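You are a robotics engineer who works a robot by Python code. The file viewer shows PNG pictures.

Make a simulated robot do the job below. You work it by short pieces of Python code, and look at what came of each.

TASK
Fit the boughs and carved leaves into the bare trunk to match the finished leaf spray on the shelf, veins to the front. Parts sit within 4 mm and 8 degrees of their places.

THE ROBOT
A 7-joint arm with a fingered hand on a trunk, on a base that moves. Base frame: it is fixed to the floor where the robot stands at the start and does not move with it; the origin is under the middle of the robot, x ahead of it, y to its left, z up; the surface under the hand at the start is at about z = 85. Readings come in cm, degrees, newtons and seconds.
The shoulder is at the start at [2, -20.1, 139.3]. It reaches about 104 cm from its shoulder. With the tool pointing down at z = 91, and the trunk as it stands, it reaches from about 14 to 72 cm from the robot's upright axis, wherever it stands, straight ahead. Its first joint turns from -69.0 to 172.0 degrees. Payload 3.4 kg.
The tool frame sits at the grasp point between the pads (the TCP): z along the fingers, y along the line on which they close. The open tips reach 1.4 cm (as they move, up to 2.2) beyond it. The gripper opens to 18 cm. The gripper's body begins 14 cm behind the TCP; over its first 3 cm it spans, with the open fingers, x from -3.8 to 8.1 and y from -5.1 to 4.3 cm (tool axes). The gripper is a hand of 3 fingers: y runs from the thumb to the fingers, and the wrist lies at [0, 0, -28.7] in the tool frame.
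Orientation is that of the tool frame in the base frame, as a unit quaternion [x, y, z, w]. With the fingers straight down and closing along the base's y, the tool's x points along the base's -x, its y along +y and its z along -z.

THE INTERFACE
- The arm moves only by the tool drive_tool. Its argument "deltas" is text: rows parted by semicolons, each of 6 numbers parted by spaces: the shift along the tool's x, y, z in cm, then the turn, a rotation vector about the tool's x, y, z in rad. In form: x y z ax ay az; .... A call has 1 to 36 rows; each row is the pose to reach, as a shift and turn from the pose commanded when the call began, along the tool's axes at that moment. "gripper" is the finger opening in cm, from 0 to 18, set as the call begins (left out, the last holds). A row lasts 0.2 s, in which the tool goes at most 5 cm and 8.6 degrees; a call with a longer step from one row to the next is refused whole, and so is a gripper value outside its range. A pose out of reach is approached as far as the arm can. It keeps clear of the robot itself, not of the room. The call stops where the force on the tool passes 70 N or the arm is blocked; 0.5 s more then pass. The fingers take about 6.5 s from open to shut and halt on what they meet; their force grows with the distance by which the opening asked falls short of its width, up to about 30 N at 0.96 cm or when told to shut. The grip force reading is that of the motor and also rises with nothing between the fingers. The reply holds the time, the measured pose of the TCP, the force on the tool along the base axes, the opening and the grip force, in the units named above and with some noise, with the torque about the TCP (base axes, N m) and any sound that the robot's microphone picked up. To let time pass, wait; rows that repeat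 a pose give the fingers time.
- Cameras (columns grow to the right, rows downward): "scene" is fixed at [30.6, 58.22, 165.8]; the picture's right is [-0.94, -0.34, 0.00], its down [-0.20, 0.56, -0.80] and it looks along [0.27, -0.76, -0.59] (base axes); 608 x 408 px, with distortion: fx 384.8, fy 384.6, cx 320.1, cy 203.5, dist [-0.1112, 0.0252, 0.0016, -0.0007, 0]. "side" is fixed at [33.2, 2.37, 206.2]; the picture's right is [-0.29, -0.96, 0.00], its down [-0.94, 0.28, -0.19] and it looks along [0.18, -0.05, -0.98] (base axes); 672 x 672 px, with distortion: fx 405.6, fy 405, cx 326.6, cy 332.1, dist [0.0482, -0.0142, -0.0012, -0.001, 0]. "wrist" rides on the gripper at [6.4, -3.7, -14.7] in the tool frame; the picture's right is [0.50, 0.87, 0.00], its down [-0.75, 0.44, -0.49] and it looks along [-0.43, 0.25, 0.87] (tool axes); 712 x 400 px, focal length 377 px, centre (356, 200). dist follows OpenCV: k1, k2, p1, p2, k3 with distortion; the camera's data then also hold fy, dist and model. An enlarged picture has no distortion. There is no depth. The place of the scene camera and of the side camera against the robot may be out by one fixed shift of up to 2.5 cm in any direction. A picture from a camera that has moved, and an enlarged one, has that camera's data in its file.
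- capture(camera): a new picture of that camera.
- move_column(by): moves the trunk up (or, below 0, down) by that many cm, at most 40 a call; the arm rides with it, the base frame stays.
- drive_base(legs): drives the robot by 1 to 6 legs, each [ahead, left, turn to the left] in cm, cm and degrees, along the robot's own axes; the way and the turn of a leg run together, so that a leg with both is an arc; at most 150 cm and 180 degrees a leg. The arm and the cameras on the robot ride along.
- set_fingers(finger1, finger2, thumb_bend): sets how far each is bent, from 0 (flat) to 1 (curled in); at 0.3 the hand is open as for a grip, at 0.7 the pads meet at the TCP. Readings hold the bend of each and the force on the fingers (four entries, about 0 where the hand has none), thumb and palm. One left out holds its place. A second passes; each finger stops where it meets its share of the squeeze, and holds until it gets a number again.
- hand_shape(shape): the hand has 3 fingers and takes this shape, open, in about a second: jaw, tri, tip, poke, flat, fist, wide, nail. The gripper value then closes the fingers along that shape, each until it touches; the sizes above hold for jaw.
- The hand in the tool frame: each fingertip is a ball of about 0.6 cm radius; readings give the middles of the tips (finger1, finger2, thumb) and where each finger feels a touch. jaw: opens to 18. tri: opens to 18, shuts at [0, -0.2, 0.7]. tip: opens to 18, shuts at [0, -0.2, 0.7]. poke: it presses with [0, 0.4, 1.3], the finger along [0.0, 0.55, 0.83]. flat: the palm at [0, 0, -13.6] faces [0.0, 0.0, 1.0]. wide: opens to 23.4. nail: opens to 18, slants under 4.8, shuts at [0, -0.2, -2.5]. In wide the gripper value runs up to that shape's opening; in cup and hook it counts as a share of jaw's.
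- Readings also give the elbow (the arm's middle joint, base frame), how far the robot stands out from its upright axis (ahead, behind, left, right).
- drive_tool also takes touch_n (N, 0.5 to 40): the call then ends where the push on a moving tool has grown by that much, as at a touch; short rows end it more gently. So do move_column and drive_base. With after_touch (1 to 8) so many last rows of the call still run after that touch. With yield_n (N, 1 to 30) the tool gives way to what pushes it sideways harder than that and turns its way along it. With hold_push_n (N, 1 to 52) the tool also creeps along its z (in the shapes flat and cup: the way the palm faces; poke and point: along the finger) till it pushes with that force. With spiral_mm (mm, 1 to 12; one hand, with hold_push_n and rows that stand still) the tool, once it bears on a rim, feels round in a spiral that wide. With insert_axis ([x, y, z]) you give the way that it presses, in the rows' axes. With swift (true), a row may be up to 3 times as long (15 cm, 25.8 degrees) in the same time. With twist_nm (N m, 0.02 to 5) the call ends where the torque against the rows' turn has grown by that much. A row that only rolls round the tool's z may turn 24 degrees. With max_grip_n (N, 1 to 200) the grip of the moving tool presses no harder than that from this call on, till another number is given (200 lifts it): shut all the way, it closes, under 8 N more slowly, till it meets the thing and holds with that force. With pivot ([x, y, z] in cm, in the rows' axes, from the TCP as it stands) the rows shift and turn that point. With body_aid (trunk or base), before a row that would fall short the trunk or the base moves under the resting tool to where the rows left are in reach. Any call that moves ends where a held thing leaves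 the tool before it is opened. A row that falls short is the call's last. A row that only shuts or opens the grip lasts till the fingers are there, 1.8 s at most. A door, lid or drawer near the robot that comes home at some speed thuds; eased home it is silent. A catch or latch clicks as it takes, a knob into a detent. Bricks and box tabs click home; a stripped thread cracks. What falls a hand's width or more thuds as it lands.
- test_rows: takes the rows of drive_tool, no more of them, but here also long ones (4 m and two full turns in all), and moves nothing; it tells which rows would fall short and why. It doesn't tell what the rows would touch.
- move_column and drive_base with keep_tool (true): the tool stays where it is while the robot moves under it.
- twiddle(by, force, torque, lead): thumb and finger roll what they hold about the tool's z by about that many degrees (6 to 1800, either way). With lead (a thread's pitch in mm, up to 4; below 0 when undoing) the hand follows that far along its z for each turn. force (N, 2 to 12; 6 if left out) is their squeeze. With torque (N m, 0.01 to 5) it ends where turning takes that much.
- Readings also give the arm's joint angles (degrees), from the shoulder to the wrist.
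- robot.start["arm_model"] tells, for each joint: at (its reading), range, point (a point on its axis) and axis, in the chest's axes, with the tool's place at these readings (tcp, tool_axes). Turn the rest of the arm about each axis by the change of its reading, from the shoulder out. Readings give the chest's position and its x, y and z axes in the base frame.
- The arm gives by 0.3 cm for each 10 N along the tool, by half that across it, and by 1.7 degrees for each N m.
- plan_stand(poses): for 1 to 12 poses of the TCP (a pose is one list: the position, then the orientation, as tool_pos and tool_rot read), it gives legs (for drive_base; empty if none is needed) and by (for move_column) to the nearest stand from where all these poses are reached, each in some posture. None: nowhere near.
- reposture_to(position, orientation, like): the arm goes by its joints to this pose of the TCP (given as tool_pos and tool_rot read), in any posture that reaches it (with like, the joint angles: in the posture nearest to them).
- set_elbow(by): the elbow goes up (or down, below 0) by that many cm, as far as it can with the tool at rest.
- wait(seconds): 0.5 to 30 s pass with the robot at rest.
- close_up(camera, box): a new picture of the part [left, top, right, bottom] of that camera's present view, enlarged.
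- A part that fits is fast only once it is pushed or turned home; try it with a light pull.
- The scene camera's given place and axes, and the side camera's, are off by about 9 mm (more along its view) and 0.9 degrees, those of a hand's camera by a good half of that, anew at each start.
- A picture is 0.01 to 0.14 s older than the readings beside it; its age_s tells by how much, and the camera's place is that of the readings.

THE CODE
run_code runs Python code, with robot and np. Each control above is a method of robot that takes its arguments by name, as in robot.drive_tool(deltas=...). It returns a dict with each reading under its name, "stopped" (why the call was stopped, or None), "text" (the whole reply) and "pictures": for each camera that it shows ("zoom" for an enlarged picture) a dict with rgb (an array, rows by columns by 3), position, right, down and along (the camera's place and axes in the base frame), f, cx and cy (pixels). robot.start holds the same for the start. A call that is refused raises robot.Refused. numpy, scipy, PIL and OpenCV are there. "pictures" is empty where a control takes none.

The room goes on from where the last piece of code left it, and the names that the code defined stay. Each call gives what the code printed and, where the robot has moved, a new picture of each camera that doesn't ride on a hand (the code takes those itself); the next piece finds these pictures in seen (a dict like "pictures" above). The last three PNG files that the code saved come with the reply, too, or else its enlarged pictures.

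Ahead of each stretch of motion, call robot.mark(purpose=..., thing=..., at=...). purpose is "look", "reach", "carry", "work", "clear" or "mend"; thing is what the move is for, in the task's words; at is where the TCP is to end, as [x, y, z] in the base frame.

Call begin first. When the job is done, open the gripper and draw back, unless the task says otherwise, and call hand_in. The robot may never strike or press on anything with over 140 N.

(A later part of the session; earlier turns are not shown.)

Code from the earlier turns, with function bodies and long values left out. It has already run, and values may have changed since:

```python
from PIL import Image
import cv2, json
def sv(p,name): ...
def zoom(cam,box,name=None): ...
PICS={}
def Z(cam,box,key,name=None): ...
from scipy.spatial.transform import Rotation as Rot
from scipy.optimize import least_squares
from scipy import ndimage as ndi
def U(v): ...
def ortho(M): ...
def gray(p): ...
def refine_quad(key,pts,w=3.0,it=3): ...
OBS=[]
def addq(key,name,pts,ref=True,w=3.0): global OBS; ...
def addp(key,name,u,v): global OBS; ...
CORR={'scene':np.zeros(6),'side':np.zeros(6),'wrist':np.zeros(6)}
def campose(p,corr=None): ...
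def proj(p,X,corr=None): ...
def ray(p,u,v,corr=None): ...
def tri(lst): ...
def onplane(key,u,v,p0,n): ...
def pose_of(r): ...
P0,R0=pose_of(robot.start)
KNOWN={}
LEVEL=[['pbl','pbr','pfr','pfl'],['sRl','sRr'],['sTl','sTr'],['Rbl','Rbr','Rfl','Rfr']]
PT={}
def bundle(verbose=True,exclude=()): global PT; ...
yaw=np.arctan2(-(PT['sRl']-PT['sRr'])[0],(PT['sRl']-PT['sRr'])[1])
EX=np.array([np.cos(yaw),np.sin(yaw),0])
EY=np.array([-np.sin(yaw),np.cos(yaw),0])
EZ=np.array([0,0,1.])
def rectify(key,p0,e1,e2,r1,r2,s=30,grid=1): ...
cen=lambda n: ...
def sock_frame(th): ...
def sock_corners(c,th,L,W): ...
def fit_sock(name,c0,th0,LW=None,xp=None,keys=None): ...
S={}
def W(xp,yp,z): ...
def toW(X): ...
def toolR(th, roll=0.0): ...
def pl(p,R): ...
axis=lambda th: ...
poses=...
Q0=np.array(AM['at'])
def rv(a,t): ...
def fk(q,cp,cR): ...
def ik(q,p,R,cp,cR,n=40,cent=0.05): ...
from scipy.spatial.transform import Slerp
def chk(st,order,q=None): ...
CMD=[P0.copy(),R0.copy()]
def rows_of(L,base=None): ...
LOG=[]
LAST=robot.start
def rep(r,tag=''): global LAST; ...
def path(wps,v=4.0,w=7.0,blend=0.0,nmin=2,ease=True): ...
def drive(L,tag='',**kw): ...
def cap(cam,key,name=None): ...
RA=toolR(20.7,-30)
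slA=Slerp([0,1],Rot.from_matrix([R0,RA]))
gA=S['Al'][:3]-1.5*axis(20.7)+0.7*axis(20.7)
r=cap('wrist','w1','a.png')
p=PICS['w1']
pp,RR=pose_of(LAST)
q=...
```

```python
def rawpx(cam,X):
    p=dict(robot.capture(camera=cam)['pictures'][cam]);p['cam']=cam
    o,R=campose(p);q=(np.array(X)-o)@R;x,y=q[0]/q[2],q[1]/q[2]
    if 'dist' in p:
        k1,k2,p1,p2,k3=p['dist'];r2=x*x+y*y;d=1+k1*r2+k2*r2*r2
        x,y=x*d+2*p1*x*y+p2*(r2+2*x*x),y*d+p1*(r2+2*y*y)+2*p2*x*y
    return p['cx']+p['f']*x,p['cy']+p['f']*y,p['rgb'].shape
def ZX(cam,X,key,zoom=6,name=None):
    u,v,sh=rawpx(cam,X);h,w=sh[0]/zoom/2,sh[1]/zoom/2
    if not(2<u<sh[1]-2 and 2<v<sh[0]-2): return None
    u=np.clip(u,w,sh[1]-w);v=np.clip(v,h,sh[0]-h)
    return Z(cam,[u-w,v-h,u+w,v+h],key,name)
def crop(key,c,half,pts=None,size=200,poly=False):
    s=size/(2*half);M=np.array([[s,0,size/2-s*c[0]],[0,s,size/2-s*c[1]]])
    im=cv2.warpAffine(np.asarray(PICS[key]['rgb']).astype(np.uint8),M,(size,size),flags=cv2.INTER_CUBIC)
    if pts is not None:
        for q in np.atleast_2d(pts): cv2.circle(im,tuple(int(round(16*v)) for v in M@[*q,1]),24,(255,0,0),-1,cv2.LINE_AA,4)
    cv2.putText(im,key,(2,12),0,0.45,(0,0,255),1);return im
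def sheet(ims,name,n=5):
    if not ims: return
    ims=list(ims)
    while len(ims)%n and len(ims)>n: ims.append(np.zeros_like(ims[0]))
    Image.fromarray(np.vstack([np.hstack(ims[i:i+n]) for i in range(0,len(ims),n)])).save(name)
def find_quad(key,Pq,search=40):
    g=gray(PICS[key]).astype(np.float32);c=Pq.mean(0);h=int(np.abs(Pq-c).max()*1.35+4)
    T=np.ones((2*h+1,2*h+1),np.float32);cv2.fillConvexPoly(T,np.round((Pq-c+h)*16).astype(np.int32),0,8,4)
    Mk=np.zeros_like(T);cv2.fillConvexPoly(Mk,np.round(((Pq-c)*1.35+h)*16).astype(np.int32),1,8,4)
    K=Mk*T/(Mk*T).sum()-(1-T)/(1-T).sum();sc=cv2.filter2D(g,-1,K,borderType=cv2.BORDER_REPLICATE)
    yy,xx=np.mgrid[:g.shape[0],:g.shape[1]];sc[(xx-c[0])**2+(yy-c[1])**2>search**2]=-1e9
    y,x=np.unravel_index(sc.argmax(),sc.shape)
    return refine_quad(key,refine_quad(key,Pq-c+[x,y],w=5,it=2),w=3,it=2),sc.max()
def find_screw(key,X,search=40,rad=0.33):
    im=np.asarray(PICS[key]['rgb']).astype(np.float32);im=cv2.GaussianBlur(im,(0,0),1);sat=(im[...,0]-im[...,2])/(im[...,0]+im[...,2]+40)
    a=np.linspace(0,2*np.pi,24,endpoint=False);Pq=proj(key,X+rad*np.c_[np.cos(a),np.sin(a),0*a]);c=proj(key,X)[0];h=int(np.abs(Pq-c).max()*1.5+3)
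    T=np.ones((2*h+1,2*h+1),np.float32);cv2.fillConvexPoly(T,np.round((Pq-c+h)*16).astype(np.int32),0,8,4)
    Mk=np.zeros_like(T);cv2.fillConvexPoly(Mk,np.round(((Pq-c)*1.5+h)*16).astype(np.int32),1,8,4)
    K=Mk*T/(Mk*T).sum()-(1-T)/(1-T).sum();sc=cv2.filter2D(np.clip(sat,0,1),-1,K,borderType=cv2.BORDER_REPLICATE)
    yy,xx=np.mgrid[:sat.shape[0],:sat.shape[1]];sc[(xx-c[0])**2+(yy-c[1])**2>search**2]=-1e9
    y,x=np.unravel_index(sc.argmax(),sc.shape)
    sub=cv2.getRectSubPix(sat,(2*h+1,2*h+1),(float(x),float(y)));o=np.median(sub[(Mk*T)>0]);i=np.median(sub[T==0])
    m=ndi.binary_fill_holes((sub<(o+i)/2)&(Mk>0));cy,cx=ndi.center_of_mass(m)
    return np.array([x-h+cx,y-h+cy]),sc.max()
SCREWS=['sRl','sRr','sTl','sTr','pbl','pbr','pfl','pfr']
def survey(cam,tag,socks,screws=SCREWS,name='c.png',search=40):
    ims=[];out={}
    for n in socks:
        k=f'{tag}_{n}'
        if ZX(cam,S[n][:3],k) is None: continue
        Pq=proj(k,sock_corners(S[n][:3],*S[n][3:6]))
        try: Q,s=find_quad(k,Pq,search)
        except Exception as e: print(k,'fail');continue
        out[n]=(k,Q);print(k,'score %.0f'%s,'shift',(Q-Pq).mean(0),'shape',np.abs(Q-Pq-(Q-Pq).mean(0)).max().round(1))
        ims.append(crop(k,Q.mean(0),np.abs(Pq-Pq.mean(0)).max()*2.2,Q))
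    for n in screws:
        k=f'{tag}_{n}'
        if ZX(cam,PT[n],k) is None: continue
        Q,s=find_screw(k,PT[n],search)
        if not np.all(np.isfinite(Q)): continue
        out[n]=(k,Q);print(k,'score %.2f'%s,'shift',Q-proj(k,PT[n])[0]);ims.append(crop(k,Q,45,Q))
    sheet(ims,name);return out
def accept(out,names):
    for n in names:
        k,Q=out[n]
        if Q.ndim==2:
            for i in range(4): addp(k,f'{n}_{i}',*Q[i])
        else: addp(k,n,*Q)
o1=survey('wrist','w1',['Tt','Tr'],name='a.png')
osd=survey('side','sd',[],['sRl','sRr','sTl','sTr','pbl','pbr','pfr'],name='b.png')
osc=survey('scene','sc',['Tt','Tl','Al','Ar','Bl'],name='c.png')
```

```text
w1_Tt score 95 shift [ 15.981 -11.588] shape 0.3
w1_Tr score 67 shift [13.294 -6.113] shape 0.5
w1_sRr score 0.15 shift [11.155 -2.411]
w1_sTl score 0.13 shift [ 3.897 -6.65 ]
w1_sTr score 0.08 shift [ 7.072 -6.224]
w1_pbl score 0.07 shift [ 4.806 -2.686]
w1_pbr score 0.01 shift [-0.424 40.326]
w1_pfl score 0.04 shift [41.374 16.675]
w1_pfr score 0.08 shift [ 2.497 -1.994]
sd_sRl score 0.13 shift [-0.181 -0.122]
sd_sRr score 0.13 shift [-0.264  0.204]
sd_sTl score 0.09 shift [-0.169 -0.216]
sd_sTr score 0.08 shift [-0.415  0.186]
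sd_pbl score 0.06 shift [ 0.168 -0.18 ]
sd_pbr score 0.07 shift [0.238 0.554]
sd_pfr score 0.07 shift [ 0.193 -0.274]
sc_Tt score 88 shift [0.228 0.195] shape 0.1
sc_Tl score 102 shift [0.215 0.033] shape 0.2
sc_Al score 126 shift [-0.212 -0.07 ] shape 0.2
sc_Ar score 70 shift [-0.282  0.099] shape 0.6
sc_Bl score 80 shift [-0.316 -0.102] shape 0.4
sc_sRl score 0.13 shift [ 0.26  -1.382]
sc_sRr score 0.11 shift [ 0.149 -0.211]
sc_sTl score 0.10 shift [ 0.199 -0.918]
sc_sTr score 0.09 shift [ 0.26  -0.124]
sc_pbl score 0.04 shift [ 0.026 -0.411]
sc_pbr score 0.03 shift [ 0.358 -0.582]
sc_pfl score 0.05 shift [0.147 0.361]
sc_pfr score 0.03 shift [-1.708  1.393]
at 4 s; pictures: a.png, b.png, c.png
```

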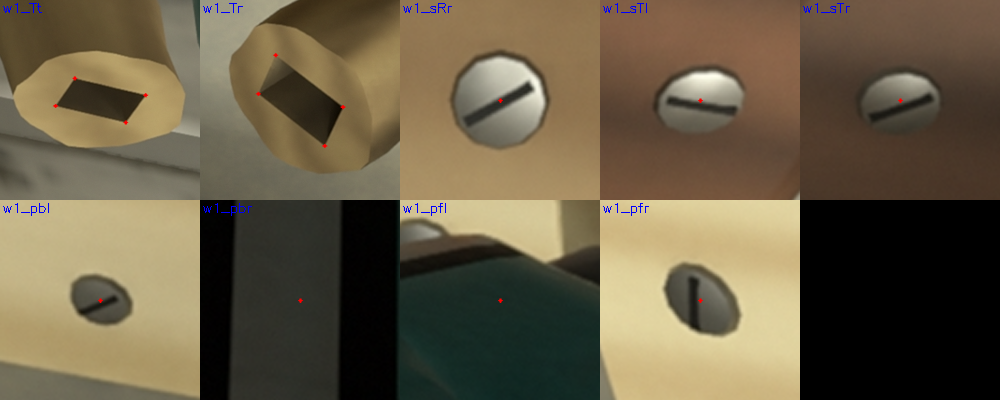

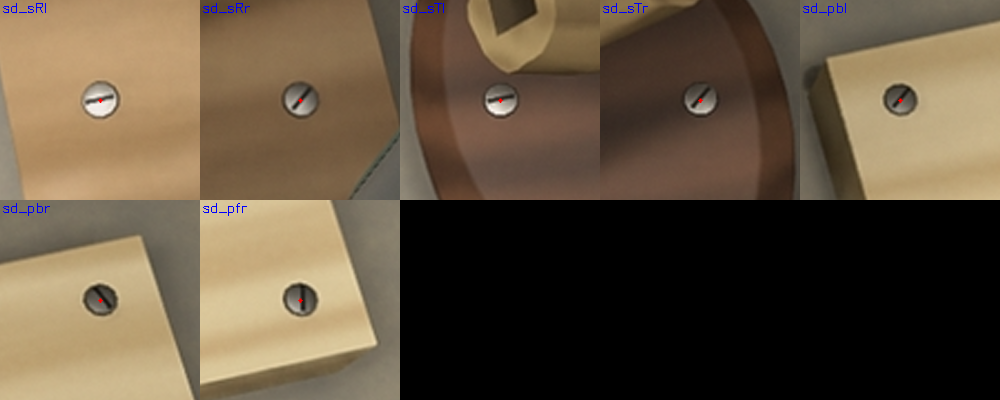

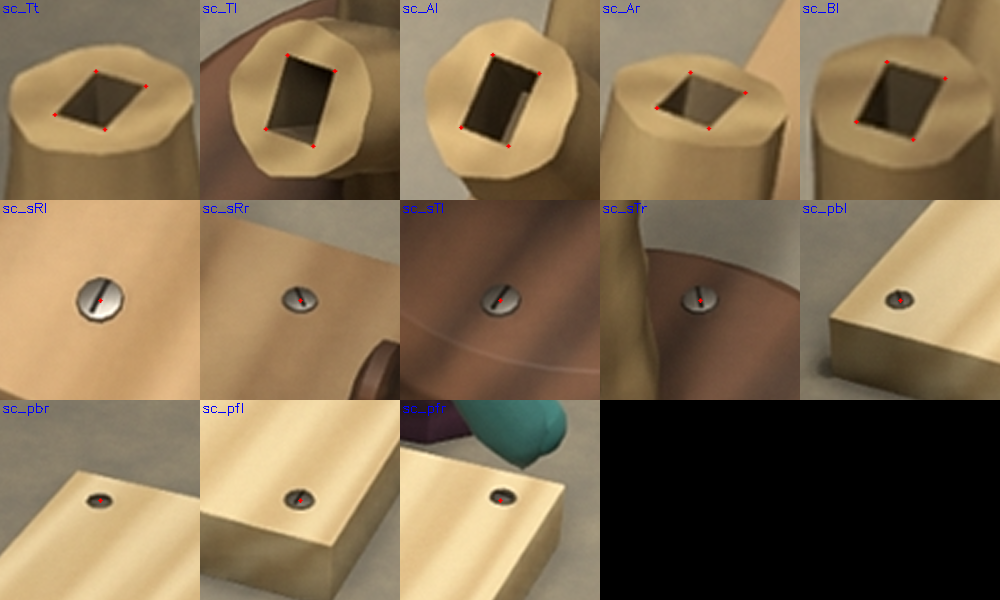

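```python
accept(o1,['Tt','Tr','sRr','sTl','sTr','pbl','pfr']);accept(osd,list(osd));accept(osc,[n for n in osc if n!='pfr'])
VC={}
def vid(p): return tuple(np.round(p['position'],2)) if p['cam']=='wrist' else None
def campose(p,corr=None):
    C=corr or CORR;c=C[p['cam']]
    if 'R0' not in p: p['R0']=ortho(np.array([p['right'],p['down'],p['along']]).T)
    if 'vid' not in p: p['vid']=vid(p)
    if p['vid'] is not None: c=c+C.get(p['vid'],VC.get(p['vid'],0))
    R=p['R0']
    return np.array(p['position'])+R@c[:3], R@cv2.Rodrigues(np.array(c[3:],float))[0]
from scipy.sparse import lil_matrix
def bundle(verbose=False,sp=0.03,sr=0.06):
    global PT
    obs=list(OBS);cnt={}
    for o in obs: cnt.setdefault(o[1],set()).add(tuple(np.round(PICS[o[0]]['position'],0)))
    nm=[n for n in sorted(cnt) if len(cnt[n])>1 and n not in KNOWN]
    obs=[o for o in obs if o[1] in nm or o[1] in KNOWN]
    X0=np.array([tri([(o[0],o[2],o[3]) for o in obs if o[1]==n])[0] for n in nm]); ix={n:i for i,n in enumerate(nm)}
    keys=sorted({o[0] for o in obs}); byk={k:[o for o in obs if o[0]==k] for k in keys}
    vs=list(dict.fromkeys(vid(PICS[k]) for k in keys if PICS[k]['cam']=='wrist'));n0=18+6*len(vs)
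    def f(x,det=False):
        corr={'scene':x[0:6],'side':x[6:12],'wrist':x[12:18]}; X=x[n0:].reshape(-1,3); r=[];D=[]
        for i,v in enumerate(vs): corr[v]=x[18+6*i:24+6*i];r+=[corr[v][:3]/sp,corr[v][3:]/np.radians(sr)]
        for k in keys:
            oo=byk[k]; Xs=np.array([KNOWN[o[1]] if o[1] in KNOWN else X[ix[o[1]]] for o in oo])
            e=proj(k,Xs,corr)-np.array([o[2:4] for o in oo]); s=np.array([4.0 if o[1] in KNOWN else (0.6 if '_' in o[1] else 1.0) for o in oo])
            r.append((e/s[:,None]).ravel())
            if det: D+=[(k,o[1],ee) for o,ee in zip(oo,e)]
        for c,(a,b) in {'scene':(1.5,.012),'side':(1.5,.012),'wrist':(.4,.008)}.items(): r+= [corr[c][:3]/a,corr[c][3:]/b]
        for L in LEVEL:
            z=np.array([X[ix[n],2] for n in L if n in ix]); r.append((z-z.mean())/0.03)
        return D if det else np.concatenate(r)
    s=least_squares(f,np.r_[CORR['scene'],CORR['side'],CORR['wrist'],np.ravel([VC.get(v,np.zeros(6)) for v in vs]),X0.ravel()],loss='soft_l1',f_scale=2,x_scale='jac',max_nfev=25)
    CORR['scene'],CORR['side'],CORR['wrist']=s.x[:6],s.x[6:12],s.x[12:18]
    for i,v in enumerate(vs): VC[v]=s.x[18+6*i:24+6*i];print('view',np.array(v),VC[v][:3],np.degrees(VC[v][3:]))
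    PT=dict(zip(nm,s.x[n0:].reshape(-1,3)));sd=np.sqrt(np.diag(np.linalg.inv(s.jac.T@s.jac)))
    print('cost',s.cost,len(s.fun))
    for i,c in enumerate(CORR): print(c,CORR[c][:3],np.degrees(CORR[c][3:]),'sd',sd[6*i:6*i+3],np.degrees(sd[6*i+3:6*i+6]))
    for k,n,e in f(s.x,True):
        if np.linalg.norm(e)>2: print('res',k,n,e)
    for n in nm:
        if verbose or n in('sRl','sRr','sTl','sTr','Tt_0'): print(n,toW(PT[n]),sd[n0+3*ix[n]:n0+3+3*ix[n]])
bundle()
def refit(names):
    for n in names: S[n]=fit_sock(n,S[n][:3],np.degrees(S[n][3]))
refit(S)
pp,RR=pose_of(LAST);d2=np.array([-0.866,0.5,0]);nrm=RR@np.cross(d2,[0,0,1])
for n,uv in [('base',(218,135)),('kn',(170,212)),('dj',(186,276)),('tip',(220,315))]:
    X=RR.T@(onplane('sc_hand1',*uv,pp,nrm)-pp);print(n,'r %.2f z %.2f'%(X@d2,X[2]))
for n,uv in [('camc',(424,118)),('camout',(449,113)),('camlow',(415,145))]:
    X=RR.T@(onplane('sc_hand1',*uv,pp,nrm)-pp);print(n,'r %.2f z %.2f'%(-X@d2,X[2]))
```

```text
view [ 24.66 -59.48 136.26] [ 0.    -0.007  0.005] [ 0.021 -0.037 -0.011]
view [ 37.01 -19.72 129.42] [-0.003  0.005 -0.004] [-0.023  0.044  0.014]
cost 22.17683958015363 338
scene [0.186 0.586 1.094] [ 0.938  0.309 -0.263] sd [0.348 0.182 0.283] [0.101 0.158 0.11 ]
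side [0.022 0.15  2.357] [-0.591  0.187 -0.084] sd [0.229 0.293 0.235] [0.148 0.104 0.134]
wrist [-0.664 -0.381  0.222] [-0.127  0.376  0.163] sd [0.067 0.074 0.094] [0.12  0.101 0.134]
res sc_tips k0f1 [-5.125  1.349]
res sd_hand k0f2 [6.504 0.067]
res sd_hand k0f1 [ 0.531 -3.664]
res sd_work Rbl [-0.057  2.071]
Tt_0 [ 65.963   1.169 107.636] [0.154 0.119 0.102]
sRl [49.471 22.043 88.394] [0.178 0.176 0.134]
sRr [ 49.581 -19.068  88.38 ] [0.104 0.083 0.129]
sTl [65.576  6.247 87.96 ] [0.162 0.14  0.136]
sTr [65.578 -4.198 87.951] [0.144 0.115 0.135]
Tt [ 65.49  -3.93 107.61] xp 65.60 th -3.0(0.8) L 1.025 W 0.721 rms 0.18 sd [0.01  0.007 0.009]
Tl [65.809  0.877 95.088] xp 65.59 th 47.9(1.7) L 1.402 W 1.003 rms 0.10 sd [0.016 0.017 0.031]
Al [53.684 15.046 95.189] xp 52.50 th 21.4(2.3) L 1.026 W 0.727 rms 0.14 sd [0.01  0.009 0.025]
Ar [53.359 10.244 95.026] xp 52.51 th -25.8(2.1) L 1.029 W 0.730 rms 0.22 sd [0.01  0.009 0.026]
Bl [ 51.613 -15.647  98.335] xp 52.58 th 6.8(2.4) L 1.028 W 0.729 rms 0.18 sd [0.009 0.013 0.024]
Br [ 51.302 -20.209  96.325] xp 52.59 th -37.6(1.6) L 1.016 W 0.725 rms 0.25 sd [0.009 0.009 0.016]
Tr [65.226 -7.772 99.912] xp 65.61 th -46.2(0.9) L 1.404 W 1.000 rms 0.13 sd [0.019 0.01  0.023]
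base r 3.50 z -13.47
kn r 6.21 z -7.03
dj r 4.87 z -2.03
tip r 2.35 z 0.74
camc r 8.27 z -17.04
camout r 9.57 z -17.63
camlow r 8.08 z -15.16
at 4 s; pictures: none, as the robot has not moved
```

```python
def setyaw():
    global yaw,EX,EY
    ys=[np.arctan2(-(PT[a]-PT[b])[0],(PT[a]-PT[b])[1]) for a,b in [('sRl','sRr'),('sTl','sTr')]];print('yaws',np.degrees(ys))
    yaw=ys[0];EX=np.array([np.cos(yaw),np.sin(yaw),0]);EY=np.array([-np.sin(yaw),np.cos(yaw),0])
setyaw()
print('sign',[toW(tri([('sd_model',*a),('sc_model',*b)])[0]) for a,b in [((511,529),(466,333)),((509,549),(467,381))]])
RA=toolR(21.2)
r=drive(path([(np.array([51,4,107.5]),toolR(17,-14))],v=3.0),'way2')
cap('wrist','w2','a.png')
o2=survey('wrist','w2',list(S),name='b.png')
```

```text
yaws [-3.854 -3.999]
sign [array([ 72.254,  -7.429, 116.104]), array([ 73.672,  -8.015, 108.053])]
way2 t 6.6 stop None | W [ 50.531   7.333 107.63 ] err(tool) [-0.096 -0.111 -0.099] [ 0.057 -0.037  0.047]
   F(W) [ 0.659 -0.858 -0.4  ] T [-0.01, -0.02, -0.06] gap 3.73 grip 0.1 ff [0.1, 0.1, 0.0, 0.0, 0.0, 0.0] tips [[2.22, 1.26, 0.71], [-2.21, 1.25, 0.73], [-0.01, -2.5, 0.71]]
   q [89.9, 8.4, -95.7, 97.5, 89.8, -101.4, 79.0] base [-0.2, -0.59, -0.1] chest [0.4, -0.21, 139.41]
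    {"joints allow a turn about the tool's z of": [90.0, -250.0]}
w2_Tt score 90 shift [-2.782  2.963] shape 0.4
w2_Tl score 89 shift [-1.587  4.436] shape 0.2
w2_Ar score 83 shift [1.864 6.793] shape 0.9
w2_Bl score 71 shift [0.551 0.31 ] shape 0.4
w2_Br score 17 shift [1495.482 1085.132] shape 4362.6
code7:24: RuntimeWarning: Mean of empty slice.
  E=np.array(E); m=E.mean(0); u,s_,vt=np.linalg.svd(E-m); nn=vt[1]; L.append((nn,nn@m))
numpy/_core/_methods.py:144: RuntimeWarning: invalid value encountered in scalar divide
  ret = ret.dtype.type(ret / rcount)
w2_Tr fail
w2_sRr score 0.00 shift [12.848 -5.321]
w2_sTl score 0.00 shift [ -2.015 -38.201]
w2_sTr score 0.09 shift [-1.254  3.186]
w2_pbl score 0.06 shift [-2.249  1.135]
w2_pbr score 0.05 shift [-2.019 -1.149]
w2_pfl score 0.09 shift [-1.693  0.105]
w2_pfr score 0.06 shift [-0.948 -1.23 ]
at 7 s; pictures: scene, side, a.png, b.png
```

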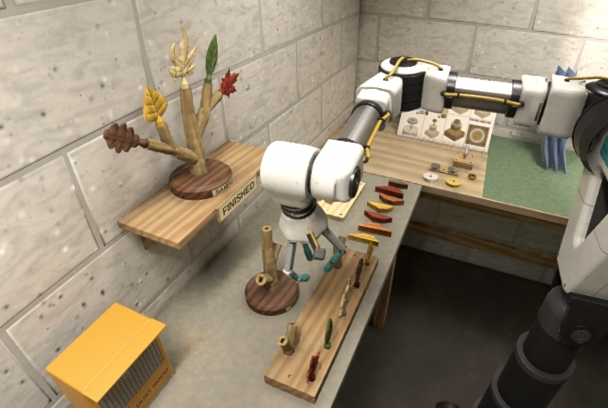

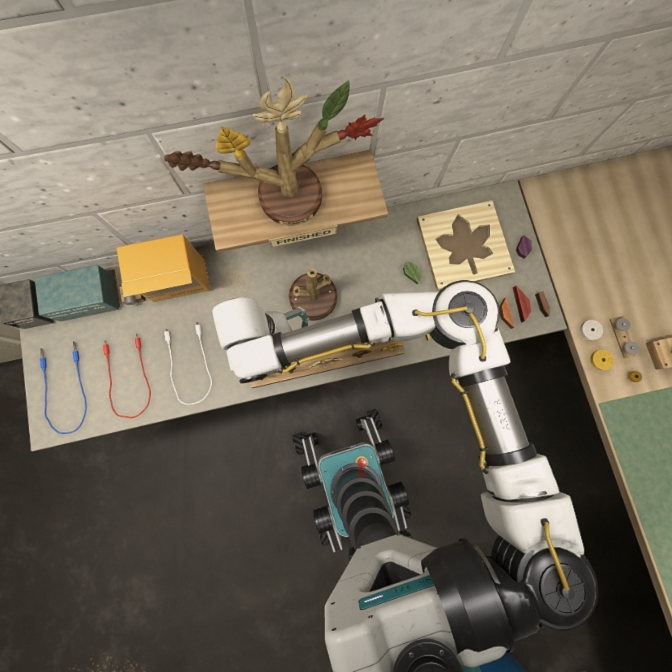

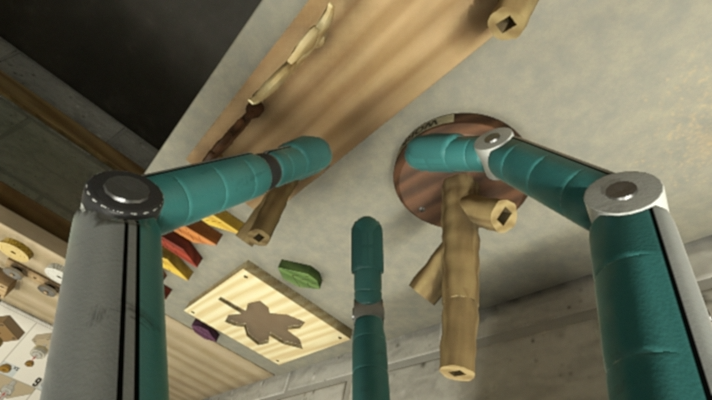

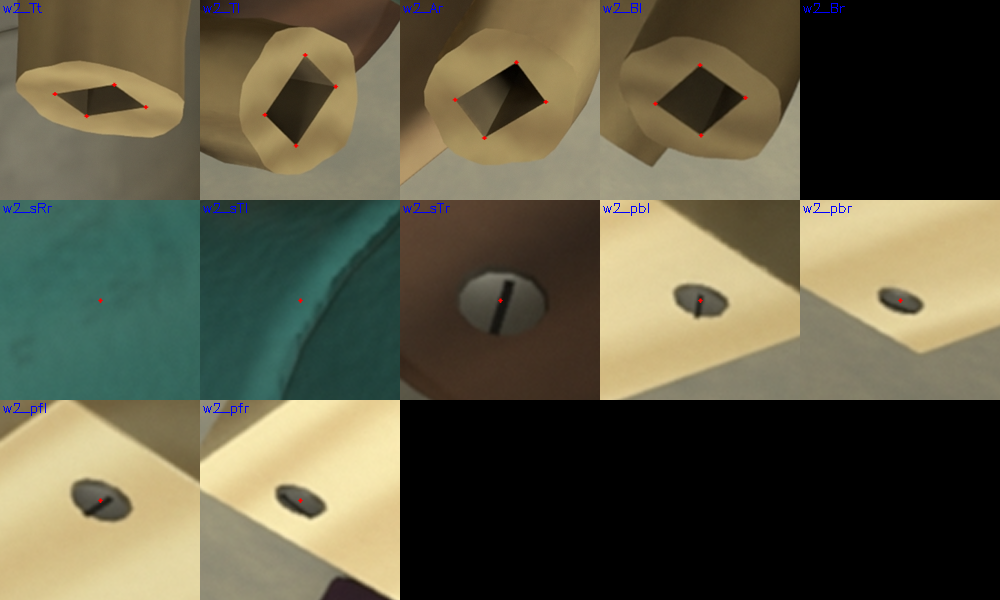

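```python
import warnings;warnings.filterwarnings('ignore')
accept(o2,['Tt','Tl','Ar','Bl','sTr','pbl','pbr','pfl','pfr']);bundle();setyaw();refit(S)
RA=toolR(21.2);aA=axis(21.2)
r=drive(path([(S['Al'][:3]+6*aA,RA),(S['Al'][:3]+2.2*aA,RA)],v=2.5,blend=1.2),'hoverA')
cap('wrist','w3','a.png')
o3=survey('wrist','w3',['Tt','Tl','Al','Ar','Bl'],name='b.png')
```

```text
view [ 24.66 -59.48 136.26] [ 0.003 -0.008  0.008] [ 0.028 -0.046  0.001]
view [ 37.01 -19.72 129.42] [-0.006  0.009 -0.006] [-0.03   0.029  0.052]
view [ 46.35  13.6  120.16] [-0.    -0.003 -0.   ] [-0.002  0.021 -0.05 ]
cost 25.1794827422997 386
scene [0.175 0.678 1.176] [ 1.01   0.315 -0.211] sd [0.142 0.126 0.178] [0.069 0.073 0.072]
side [-0.029  0.23   2.412] [-0.528  0.226 -0.06 ] sd [0.156 0.145 0.166] [0.08  0.071 0.075]
wrist [-0.667 -0.401  0.222] [-0.188  0.347  0.122] sd [0.062 0.061 0.086] [0.075 0.068 0.078]
res sc_tips k0f1 [-5.121  1.089]
res sd_hand k0f2 [ 6.519 -0.118]
res sd_hand k0f1 [ 1.029 -3.86 ]
res sd_work Rbl [-0.086  2.066]
res w0_th k0f2 [ 1.939 -0.816]
Tt_0 [ 65.977   0.964 107.661] [0.056 0.071 0.061]
sRl [49.58  21.861 88.413] [0.09  0.09  0.077]
sRr [ 49.564 -19.231  88.402] [0.06  0.05  0.073]
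sTl [65.621  6.022 88.002] [0.075 0.077 0.073]
sTr [65.589 -4.42  88.002] [0.065 0.064 0.071]
yaws [-3.876 -4.03 ]
Tt [ 65.499  -3.959 107.633] xp 65.62 th -3.1(0.5) L 1.025 W 0.722 rms 0.16 sd [0.006 0.005 0.005]
Tl [65.831  0.827 95.115] xp 65.62 th 48.0(0.8) L 1.403 W 1.001 rms 0.14 sd [0.016 0.012 0.022]
Al [53.723 15.    95.197] xp 52.59 th 21.2(2.3) L 1.024 W 0.727 rms 0.13 sd [0.01  0.009 0.025]
Ar [53.396 10.203 95.036] xp 52.58 th -26.4(1.3) L 1.034 W 0.729 rms 0.23 sd [0.008 0.005 0.025]
Bl [ 51.637 -15.673  98.352] xp 52.58 th 6.6(1.4) L 1.028 W 0.726 rms 0.16 sd [0.006 0.012 0.013]
Br [ 51.325 -20.233  96.345] xp 52.58 th -37.6(1.6) L 1.017 W 0.725 rms 0.24 sd [0.009 0.009 0.016]
Tr [65.242 -7.806 99.941] xp 65.62 th -46.3(0.9) L 1.404 W 1.001 rms 0.12 sd [0.019 0.01  0.023]
hoverA t 9.8 stop None | W [52.341 19.663 97.26 ] err(tool) [ 0.248 -0.245 -0.109] [-0.181 -0.239 -0.131]
   F(W) [-0.458 -0.632  0.2  ] T [0.0, -0.01, 0.0] gap 3.73 grip 0.1 ff [0.1, 0.0, 0.0, 0.0, 0.0, 0.0] tips [[2.22, 1.26, 0.71], [-2.21, 1.25, 0.73], [-0.01, -2.5, 0.71]]
   q [80.0, -17.9, -103.0, 58.8, 83.4, -97.7, 82.0] base [-0.2, -0.58, -0.1] chest [0.43, 0.01, 139.22]
    {"joints allow a turn about the tool's z of": [90.0, -250.0]}
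w3_Tl score 112 shift [4.531 8.379] shape 0.3
w3_Al score 58 shift [4.263 5.796] shape 0.9
w3_Ar score 57 shift [2.587 6.939] shape 0.5
w3_Bl score 103 shift [0.847 8.1  ] shape 0.4
w3_sRl score 0.15 shift [1.41  5.833]
w3_sRr score 0.11 shift [-0.269  6.689]
w3_sTl score 0.10 shift [3.767 5.194]
w3_sTr score 0.06 shift [ 13.613 -10.912]
w3_pbl score 0.04 shift [-28.004 -14.824]
w3_pbr score 0.05 shift [1.976 5.101]
w3_pfl score 0.07 shift [0.748 5.552]
w3_pfr score 0.05 shift [1.286 5.251]
at 10 s; pictures: scene, side, a.png, b.png
```

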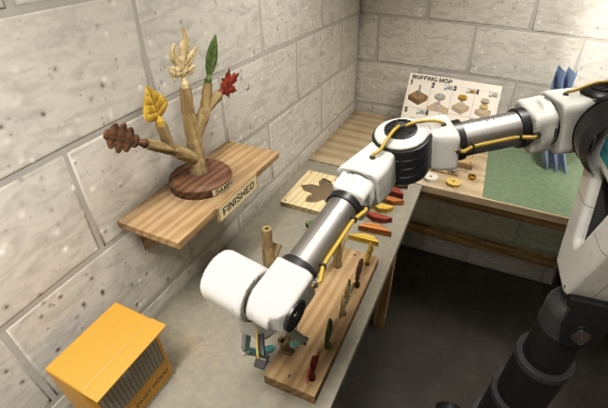

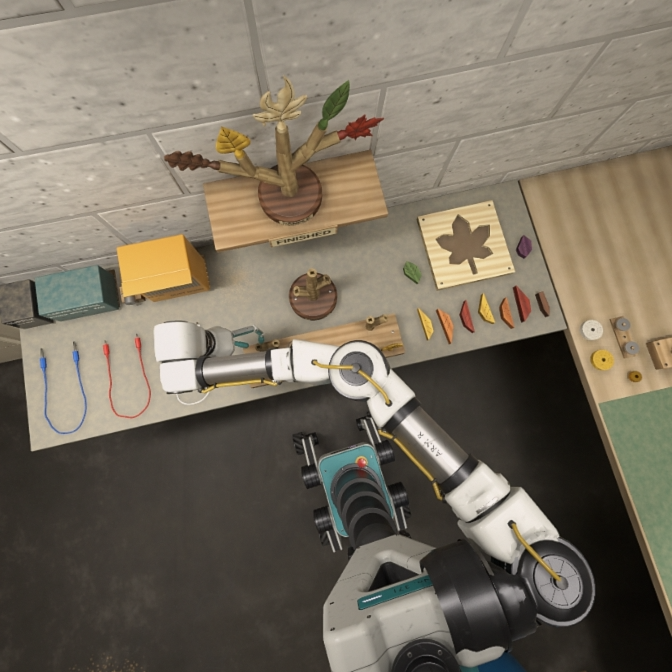

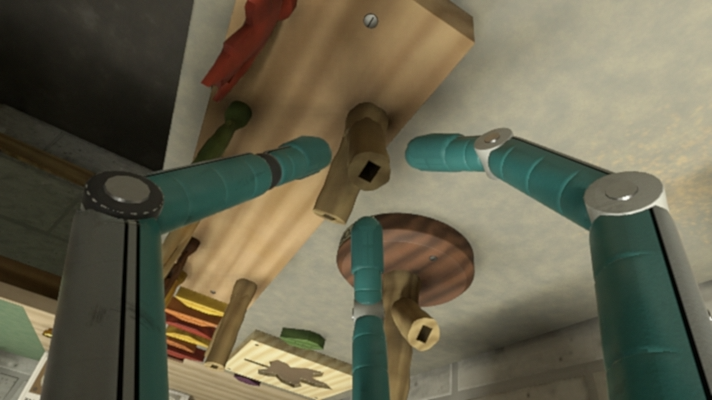

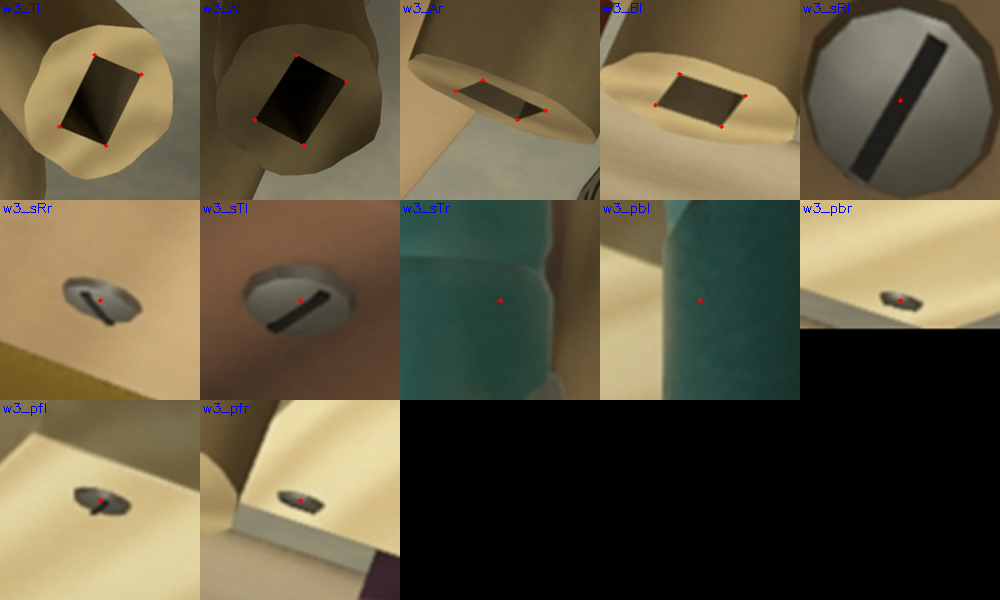

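```python
accept(o3,['Tl','Al','Ar','Bl','sRl','sRr','sTl','pbr','pfl','pfr']);bundle();setyaw();refit(S)
def meas():
    # tool pose from the (bundle-corrected) readings
    return pose_of(LAST)
def comp(p,R):
    pm,Rm=meas(); return np.array(p)+(CMD[0]-pm), ortho(CMD[1]@Rm.T@R)
thA=np.degrees(S['Al'][3]);RA=toolR(thA);aA=axis(thA)
gA=S['Al'][:3]-0.9*aA
r=drive(path([comp(gA,RA)],v=1.2),'atA')
pm,Rm=meas();print('off',RA.T@(pm-gA),np.degrees(Rot.from_matrix(RA.T@Rm).as_rotvec()))
cap('wrist','w4','a.png')
o4=survey('wrist','w4',['Tl','Al','Bl'],['sRl','sRr','sTl','pfl'],name='b.png')
```

```text
view [ 24.66 -59.48 136.26] [ 0.003 -0.005  0.004] [ 0.003 -0.038 -0.002]
view [ 37.01 -19.72 129.42] [-0.004  0.016 -0.016] [-0.054  0.034  0.044]
view [ 46.35  13.6  120.16] [ 0.001  0.009 -0.028] [-0.014  0.038 -0.06 ]
view [ 50.59  27.64 108.75] [-0.003 -0.022  0.048] [ 0.065 -0.028  0.018]
cost 31.342898109527443 436
scene [0.172 0.64  1.172] [ 0.991  0.309 -0.183] sd [0.125 0.107 0.157] [0.057 0.065 0.058]
side [0.015 0.211 2.419] [-0.528  0.196 -0.044] sd [0.139 0.126 0.152] [0.067 0.061 0.061]
wrist [-0.666 -0.391  0.247] [-0.162  0.355  0.161] sd [0.059 0.056 0.082] [0.06  0.059 0.062]
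res sc_tips k0f1 [-4.944  0.564]
res sd_hand k0f2 [ 6.932 -0.04 ]
res sd_hand k0f1 [ 1.633 -3.654]
res sd_work Rbl [-0.037  2.018]
res w0_th k0f2 [ 1.785 -1.2  ]
Tt_0 [ 65.994   0.988 107.673] [0.043 0.06  0.058]
sRl [49.595 21.879 88.455] [0.068 0.077 0.064]
sRr [ 49.582 -19.189  88.427] [0.049 0.046 0.059]
sTl [65.64   6.059 88.01 ] [0.055 0.065 0.061]
sTr [65.611 -4.383 88.012] [0.05  0.055 0.062]
yaws [-3.894 -4.037]
Tt [ 65.516  -3.961 107.645] xp 65.63 th -3.1(0.5) L 1.024 W 0.722 rms 0.16 sd [0.006 0.005 0.005]
Tl [65.851  0.834 95.136] xp 65.64 th 47.9(0.6) L 1.403 W 1.000 rms 0.16 sd [0.009 0.009 0.01 ]
Al [53.75  15.006 95.203] xp 52.61 th 21.8(1.1) L 1.030 W 0.729 rms 0.15 sd [0.005 0.009 0.011]
Ar [53.42  10.21  95.048] xp 52.60 th -26.2(0.6) L 1.031 W 0.728 rms 0.26 sd [0.004 0.004 0.007]
Bl [ 51.655 -15.665  98.354] xp 52.60 th 6.5(0.9) L 1.028 W 0.725 rms 0.17 sd [0.005 0.01  0.008]
Br [ 51.342 -20.223  96.352] xp 52.60 th -37.6(1.6) L 1.016 W 0.725 rms 0.25 sd [0.009 0.009 0.016]
Tr [65.259 -7.802 99.953] xp 65.64 th -46.3(0.9) L 1.403 W 1.000 rms 0.12 sd [0.019 0.01  0.023]
atA t 11.1 stop None | W [52.648 18.308 94.39 ] err(tool) [ 0.256 -0.205 -0.138] [-0.273  0.235  0.2  ]
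   F(W) [ 0.426 -0.372 -0.8  ] T [-0.02, 0.02, -0.01] gap 3.73 grip 0.1 ff [0.0, 0.1, 0.1, 0.1, 0.0, 0.0] tips [[2.22, 1.26, 0.71], [-2.21, 1.25, 0.73], [-0.01, -2.5, 0.71]]
   q [78.3, -16.8, -105.6, 58.3, 83.2, -95.0, 81.7] base [-0.2, -0.58, -0.1] chest [0.44, -0.01, 139.26]
    {"joints allow a turn about the tool's z of": [90.0, -250.0]}
off [ 0.01   0.042 -0.029] [-0.091  0.473  0.329]
w4_Tl score 108 shift [-6.386 -3.426] shape 0.1
w4_Al score 63 shift [-13.29   -4.108] shape 0.5
w4_Bl score 96 shift [-0.208 -4.837] shape 0.6
w4_sRl score 0.14 shift [-11.413   3.907]
w4_sRr score 0.11 shift [ 1.04  -2.315]
w4_sTl score 0.10 shift [-5.407 -1.478]
w4_pfl score 0.07 shift [ 0.965 -1.111]
at 11 s; pictures: scene, side, a.png, b.png
```

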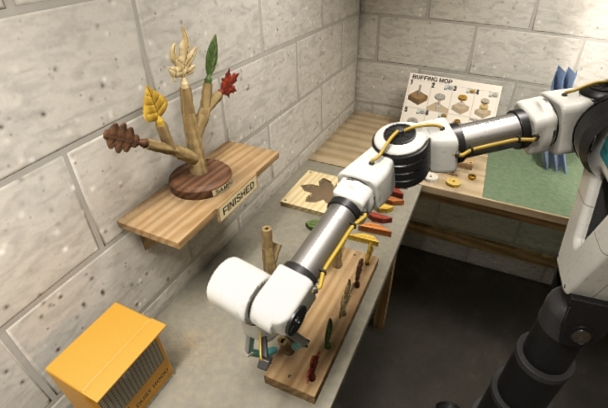

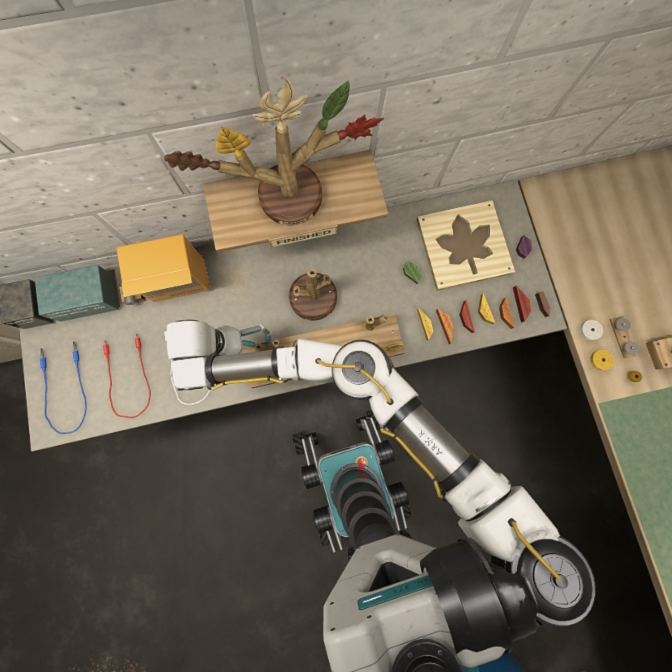

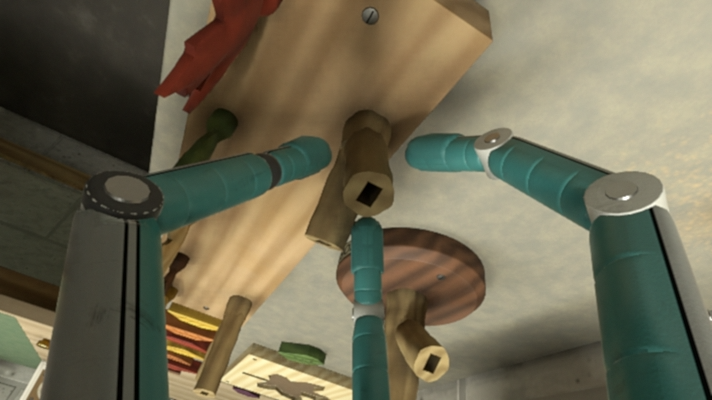

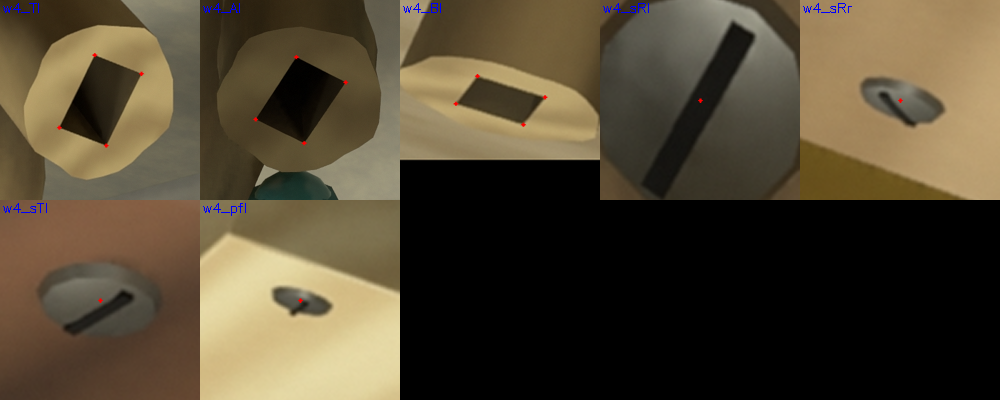

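```python
accept(o4,['Tl','Al','Bl','sRl','sRr','sTl','pfl']);bundle(sp=0.05);setyaw();refit(S)
BOX=[265,100,478,220]
Z('wrist',[230,100,510,257],'A_pre','a.png')
hold=lambda n=2:[(CMD[0].copy(),CMD[1].copy())]*n
r=drive(hold(2),'closeA',gripper=0)
print(r['text'])
Z('wrist',[230,100,510,257],'A_grip','b.png')
```

```text
view [ 24.66 -59.48 136.26] [ 0.004 -0.007  0.008] [ 0.005 -0.032 -0.004]
view [ 37.01 -19.72 129.42] [-0.006  0.024 -0.018] [-0.034  0.044  0.034]
view [ 46.35  13.6  120.16] [-0.022 -0.006 -0.006] [-0.029  0.057 -0.059]
view [ 50.59  27.64 108.75] [-0.048 -0.045  0.094] [0.029 0.013 0.037]
view [ 50.86  26.11 105.83] [ 0.074  0.026 -0.056] [ 0.025 -0.085 -0.009]
cost 34.45544820653846 474
scene [0.209 0.729 1.183] [ 1.041  0.298 -0.222] sd [0.137 0.108 0.166] [0.057 0.068 0.063]
side [-0.055  0.25   2.428] [-0.521  0.244 -0.087] sd [0.144 0.124 0.158] [0.065 0.064 0.068]
wrist [-0.659 -0.411  0.23 ] [-0.184  0.32   0.113] sd [0.067 0.062 0.087] [0.055 0.061 0.065]
res sc_tips k0f1 [-4.978  1.44 ]
res sc_tips k0th [0.939 1.861]
res sd_hand k0f2 [6.541 0.243]
res sd_hand k0f1 [ 0.895 -3.444]
res sd_work Rbl [-0.175  2.091]
Tt_0 [ 65.964   1.013 107.662] [0.054 0.066 0.061]
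sRl [49.55  21.869 88.444] [0.08  0.084 0.068]
sRr [ 49.572 -19.2    88.432] [0.052 0.05  0.064]
sTl [65.601  6.062 88.003] [0.065 0.071 0.065]
sTr [65.586 -4.378 88.007] [0.058 0.061 0.067]
yaws [-3.863 -3.98 ]
Tt [ 65.488  -3.956 107.635] xp 65.61 th -3.1(0.5) L 1.024 W 0.722 rms 0.17 sd [0.006 0.005 0.005]
Tl [65.815  0.83  95.127] xp 65.61 th 48.0(0.5) L 1.403 W 1.000 rms 0.15 sd [0.007 0.008 0.007]
Al [53.709 14.991 95.18 ] xp 52.58 th 21.8(0.8) L 1.031 W 0.729 rms 0.15 sd [0.004 0.009 0.009]
Ar [53.383 10.195 95.029] xp 52.57 th -26.2(0.6) L 1.031 W 0.728 rms 0.26 sd [0.004 0.004 0.007]
Bl [ 51.636 -15.679  98.354] xp 52.57 th 6.5(0.7) L 1.027 W 0.725 rms 0.18 sd [0.004 0.009 0.006]
Br [ 51.325 -20.238  96.35 ] xp 52.57 th -37.6(1.6) L 1.016 W 0.725 rms 0.24 sd [0.009 0.009 0.016]
Tr [65.233 -7.804 99.946] xp 65.61 th -46.2(0.9) L 1.404 W 1.001 rms 0.12 sd [0.019 0.01  0.023]
closeA t 12.7 stop None | W [52.649 18.268 94.36 ] err(tool) [ 0.257 -0.214 -0.106] [-0.304  0.234  0.04 ]
   F(W) [0.585 0.24  0.5  ] T [-0.03, -0.06, 0.04] gap 1.7 grip 30.4 ff [27.9, 28.1, 0.0, 0.0, 28.6, 0.0] tips [[1.2, 0.79, 0.66], [-1.15, 0.9, 0.65], [0.0, -1.01, 0.47]]
   q [78.3, -16.8, -105.7, 58.5, 83.1, -95.0, 81.8] base [-0.2, -0.58, -0.1] chest [0.45, -0.01, 139.27]
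    {'mean force': [0.1, -0.09, 0.04], 'touch': [[0.99, 0.71, 0.7], [-1.08, 0.73, 0.66], [0.01, -0.66, 0.59]], "joints allow a turn about the tool's z of": [90.0, -250.0]}
t: 12.7
tool_pos: [53.76, 14.68, 94.36]
tool_rot: [0.719, 0.67, -0.134, 0.127]
contact_force: [0.6, 0.2, 0.5]
mean force: [0.1, -0.09, 0.04]
ft_torque: [-0.03, -0.06, 0.04]
finger_gap: 1.7
grip_force: 30.4
shape: jaw
bend: [0.66, 0.67, 0.67]
finger forces: [27.9, 28.1, 0.0, 0.0, 28.6, 0.0]
fingertips: [[1.2, 0.79, 0.66], [-1.15, 0.9, 0.65], [0.0, -1.01, 0.47]]
touch: [[0.99, 0.71, 0.7], [-1.08, 0.73, 0.66], [0.01, -0.66, 0.59]]
joint angles: [78.3, -16.8, -105.7, 58.5, 83.1, -95.0, 81.8]
elbow: [36.91, -6.07, 131.29]
joints allow a turn about the tool's z of: [90.0, -250.0]
trunk travel left (down, up): [-49.9, 4.4]
robot x, y, heading: [-0.2, -0.58, -0.1]
stands out: [58.9, 25.6, 31.4, 27.5]
chest position: [0.45, -0.01, 139.27]
chest axes: [[1.0, 0.0, -0.0045], [0.0, 1.0, 0.0004], [0.0045, -0.0004, 1.0]]
at 13 s; pictures: scene, side, a.png, b.png
```

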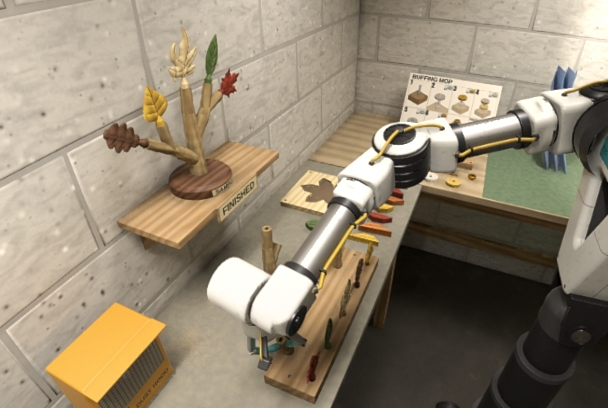

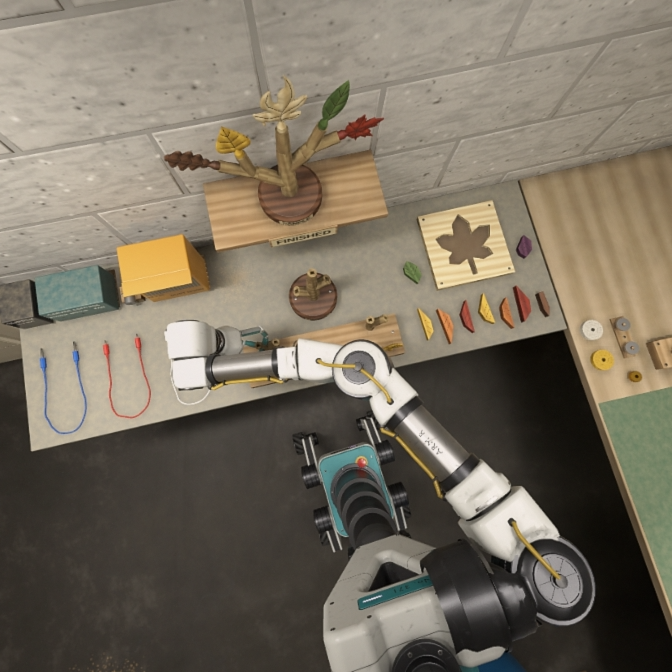

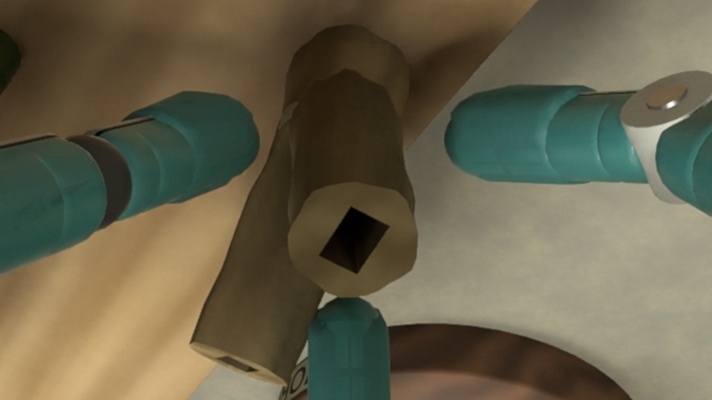

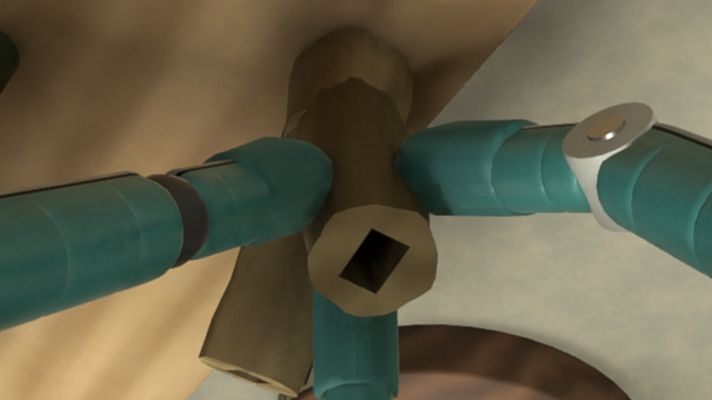

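```python
ZR=PT['Rbl'][2];print('ZR',ZR)
RW=np.c_[EX,EY,EZ]
oA=W(52.575,16.33,ZR)
MA={n:(sock_corners(S[n][:3],*S[n][3:6])-oA)@RW for n in ['Al','Ar']}
def fit_part(obs,p,R,prior=(1.0,0.2)):
    # obs: list of (key, local pts, uv)
    def f(x):
        Rx=R@Rot.from_rotvec(x[3:]).as_matrix()
        return np.concatenate([((proj(k,p+x[:3]+np.atleast_2d(L)@Rx.T)-uv)/0.6).ravel() for k,L,uv in obs]+[x[:3]/prior[0],x[3:]/prior[1]])
    s=least_squares(f,np.zeros(6),loss='soft_l1',f_scale=2);sd=np.sqrt(np.diag(np.linalg.inv(s.jac.T@s.jac)))
    print(' fit rms px %.2f'%(0.6*np.sqrt(np.mean(s.fun[:-6]**2))),'sd',sd[:3],np.degrees(sd[3:]))
    return p+s.x[:3],R@Rot.from_rotvec(s.x[3:]).as_matrix()
def track(M,p,R,tag,which,name='c.png',search=30):
    obs=[];ims=[]
    for cam,n in which:
        k=f'{tag}_{cam[:2]}{n}';X=p+M[n]@R.T
        if ZX(cam,X.mean(0),k) is None: continue
        Pq=proj(k,X)
        try: Q,s=find_quad(k,Pq,search)
        except Exception: print(k,'fail');continue
        sh=np.abs(Q-Pq-(Q-Pq).mean(0)).max();print(k,'score %.0f'%s,'shift',(Q-Pq).mean(0),'shape %.1f'%sh)
        ims.append(crop(k,Pq.mean(0),np.abs(Pq-Pq.mean(0)).max()*2.2,Q))
        if sh<8: obs.append((k,M[n],Q))
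    sheet(ims,name);return fit_part(obs,p,R)
def show(p,R,Rref=None): print(' pose W',toW(p),'rot',np.degrees(Rot.from_matrix((RW if Rref is None else Rref).T@R).as_rotvec()))
pA,RpA=fit_part([('A_grip',MA['Al'],[(409,247),(376,293),(339,275),(372,229)]),('A_grip',MA['Ar'].mean(0),[(248,376)])],oA,RW,prior=(0.1,0.2));show(pA,RpA)
pA,RpA=track(MA,pA,RpA,'Ag',[('wrist','Al'),('wrist','Ar')],'b.png');show(pA,RpA)
robot.mark(purpose='carry',thing='right bough to the right socket of the trunk',at=[float(v) for v in W(65.6,-6.2,105.5)])
r=drive(path([(CMD[0]+4.2*U(EZ+RpA[:,2]),CMD[1])],v=0.9),'liftA')
Z('wrist',[230,100,510,257],'A_lift','c.png')
```

```text
ZR 88.26522952136291
 fit rms px 0.60 sd [0.086 0.084 0.05 ] [0.258 0.724 0.192]
 pose W [52.682 16.247 88.206] rot [ 0.432  3.682 -1.568]
Ag_wrAl score 58 shift [0.023 0.259] shape 1.6
Ag_wrAr score 52 shift [-1.851  2.048] shape 1.6
 fit rms px 0.51 sd [0.034 0.055 0.032] [0.132 0.266 0.086]
 pose W [52.774 16.391 88.318] rot [ 0.56   2.471 -1.509]
liftA t 14.6 stop None | W [52.768 18.136 98.69 ] err(tool) [ 0.107 -0.185 -0.188] [ 0.071 -0.035 -0.11 ]
   F(W) [-0.898 -0.061 -0.5  ] T [0.03, -0.02, 0.02] gap 1.7 grip 30.1 ff [28.4, 28.3, 0.1, 0.0, 28.1, 0.1] tips [[1.2, 0.79, 0.66], [-1.15, 0.9, 0.65], [0.0, -1.01, 0.47]]
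   q [81.6, -15.1, -102.3, 62.3, 84.7, -98.7, 82.7] base [-0.2, -0.58, -0.1] chest [0.44, -0.02, 139.26]
    {'touch': [[1.05, 0.72, 0.68], [-0.86, 0.8, 0.74], [0.01, -0.79, 0.67]], "joints allow a turn about the tool's z of": [90.0, -250.0]}
at 15 s; pictures: scene, side, b.png, c.png
```

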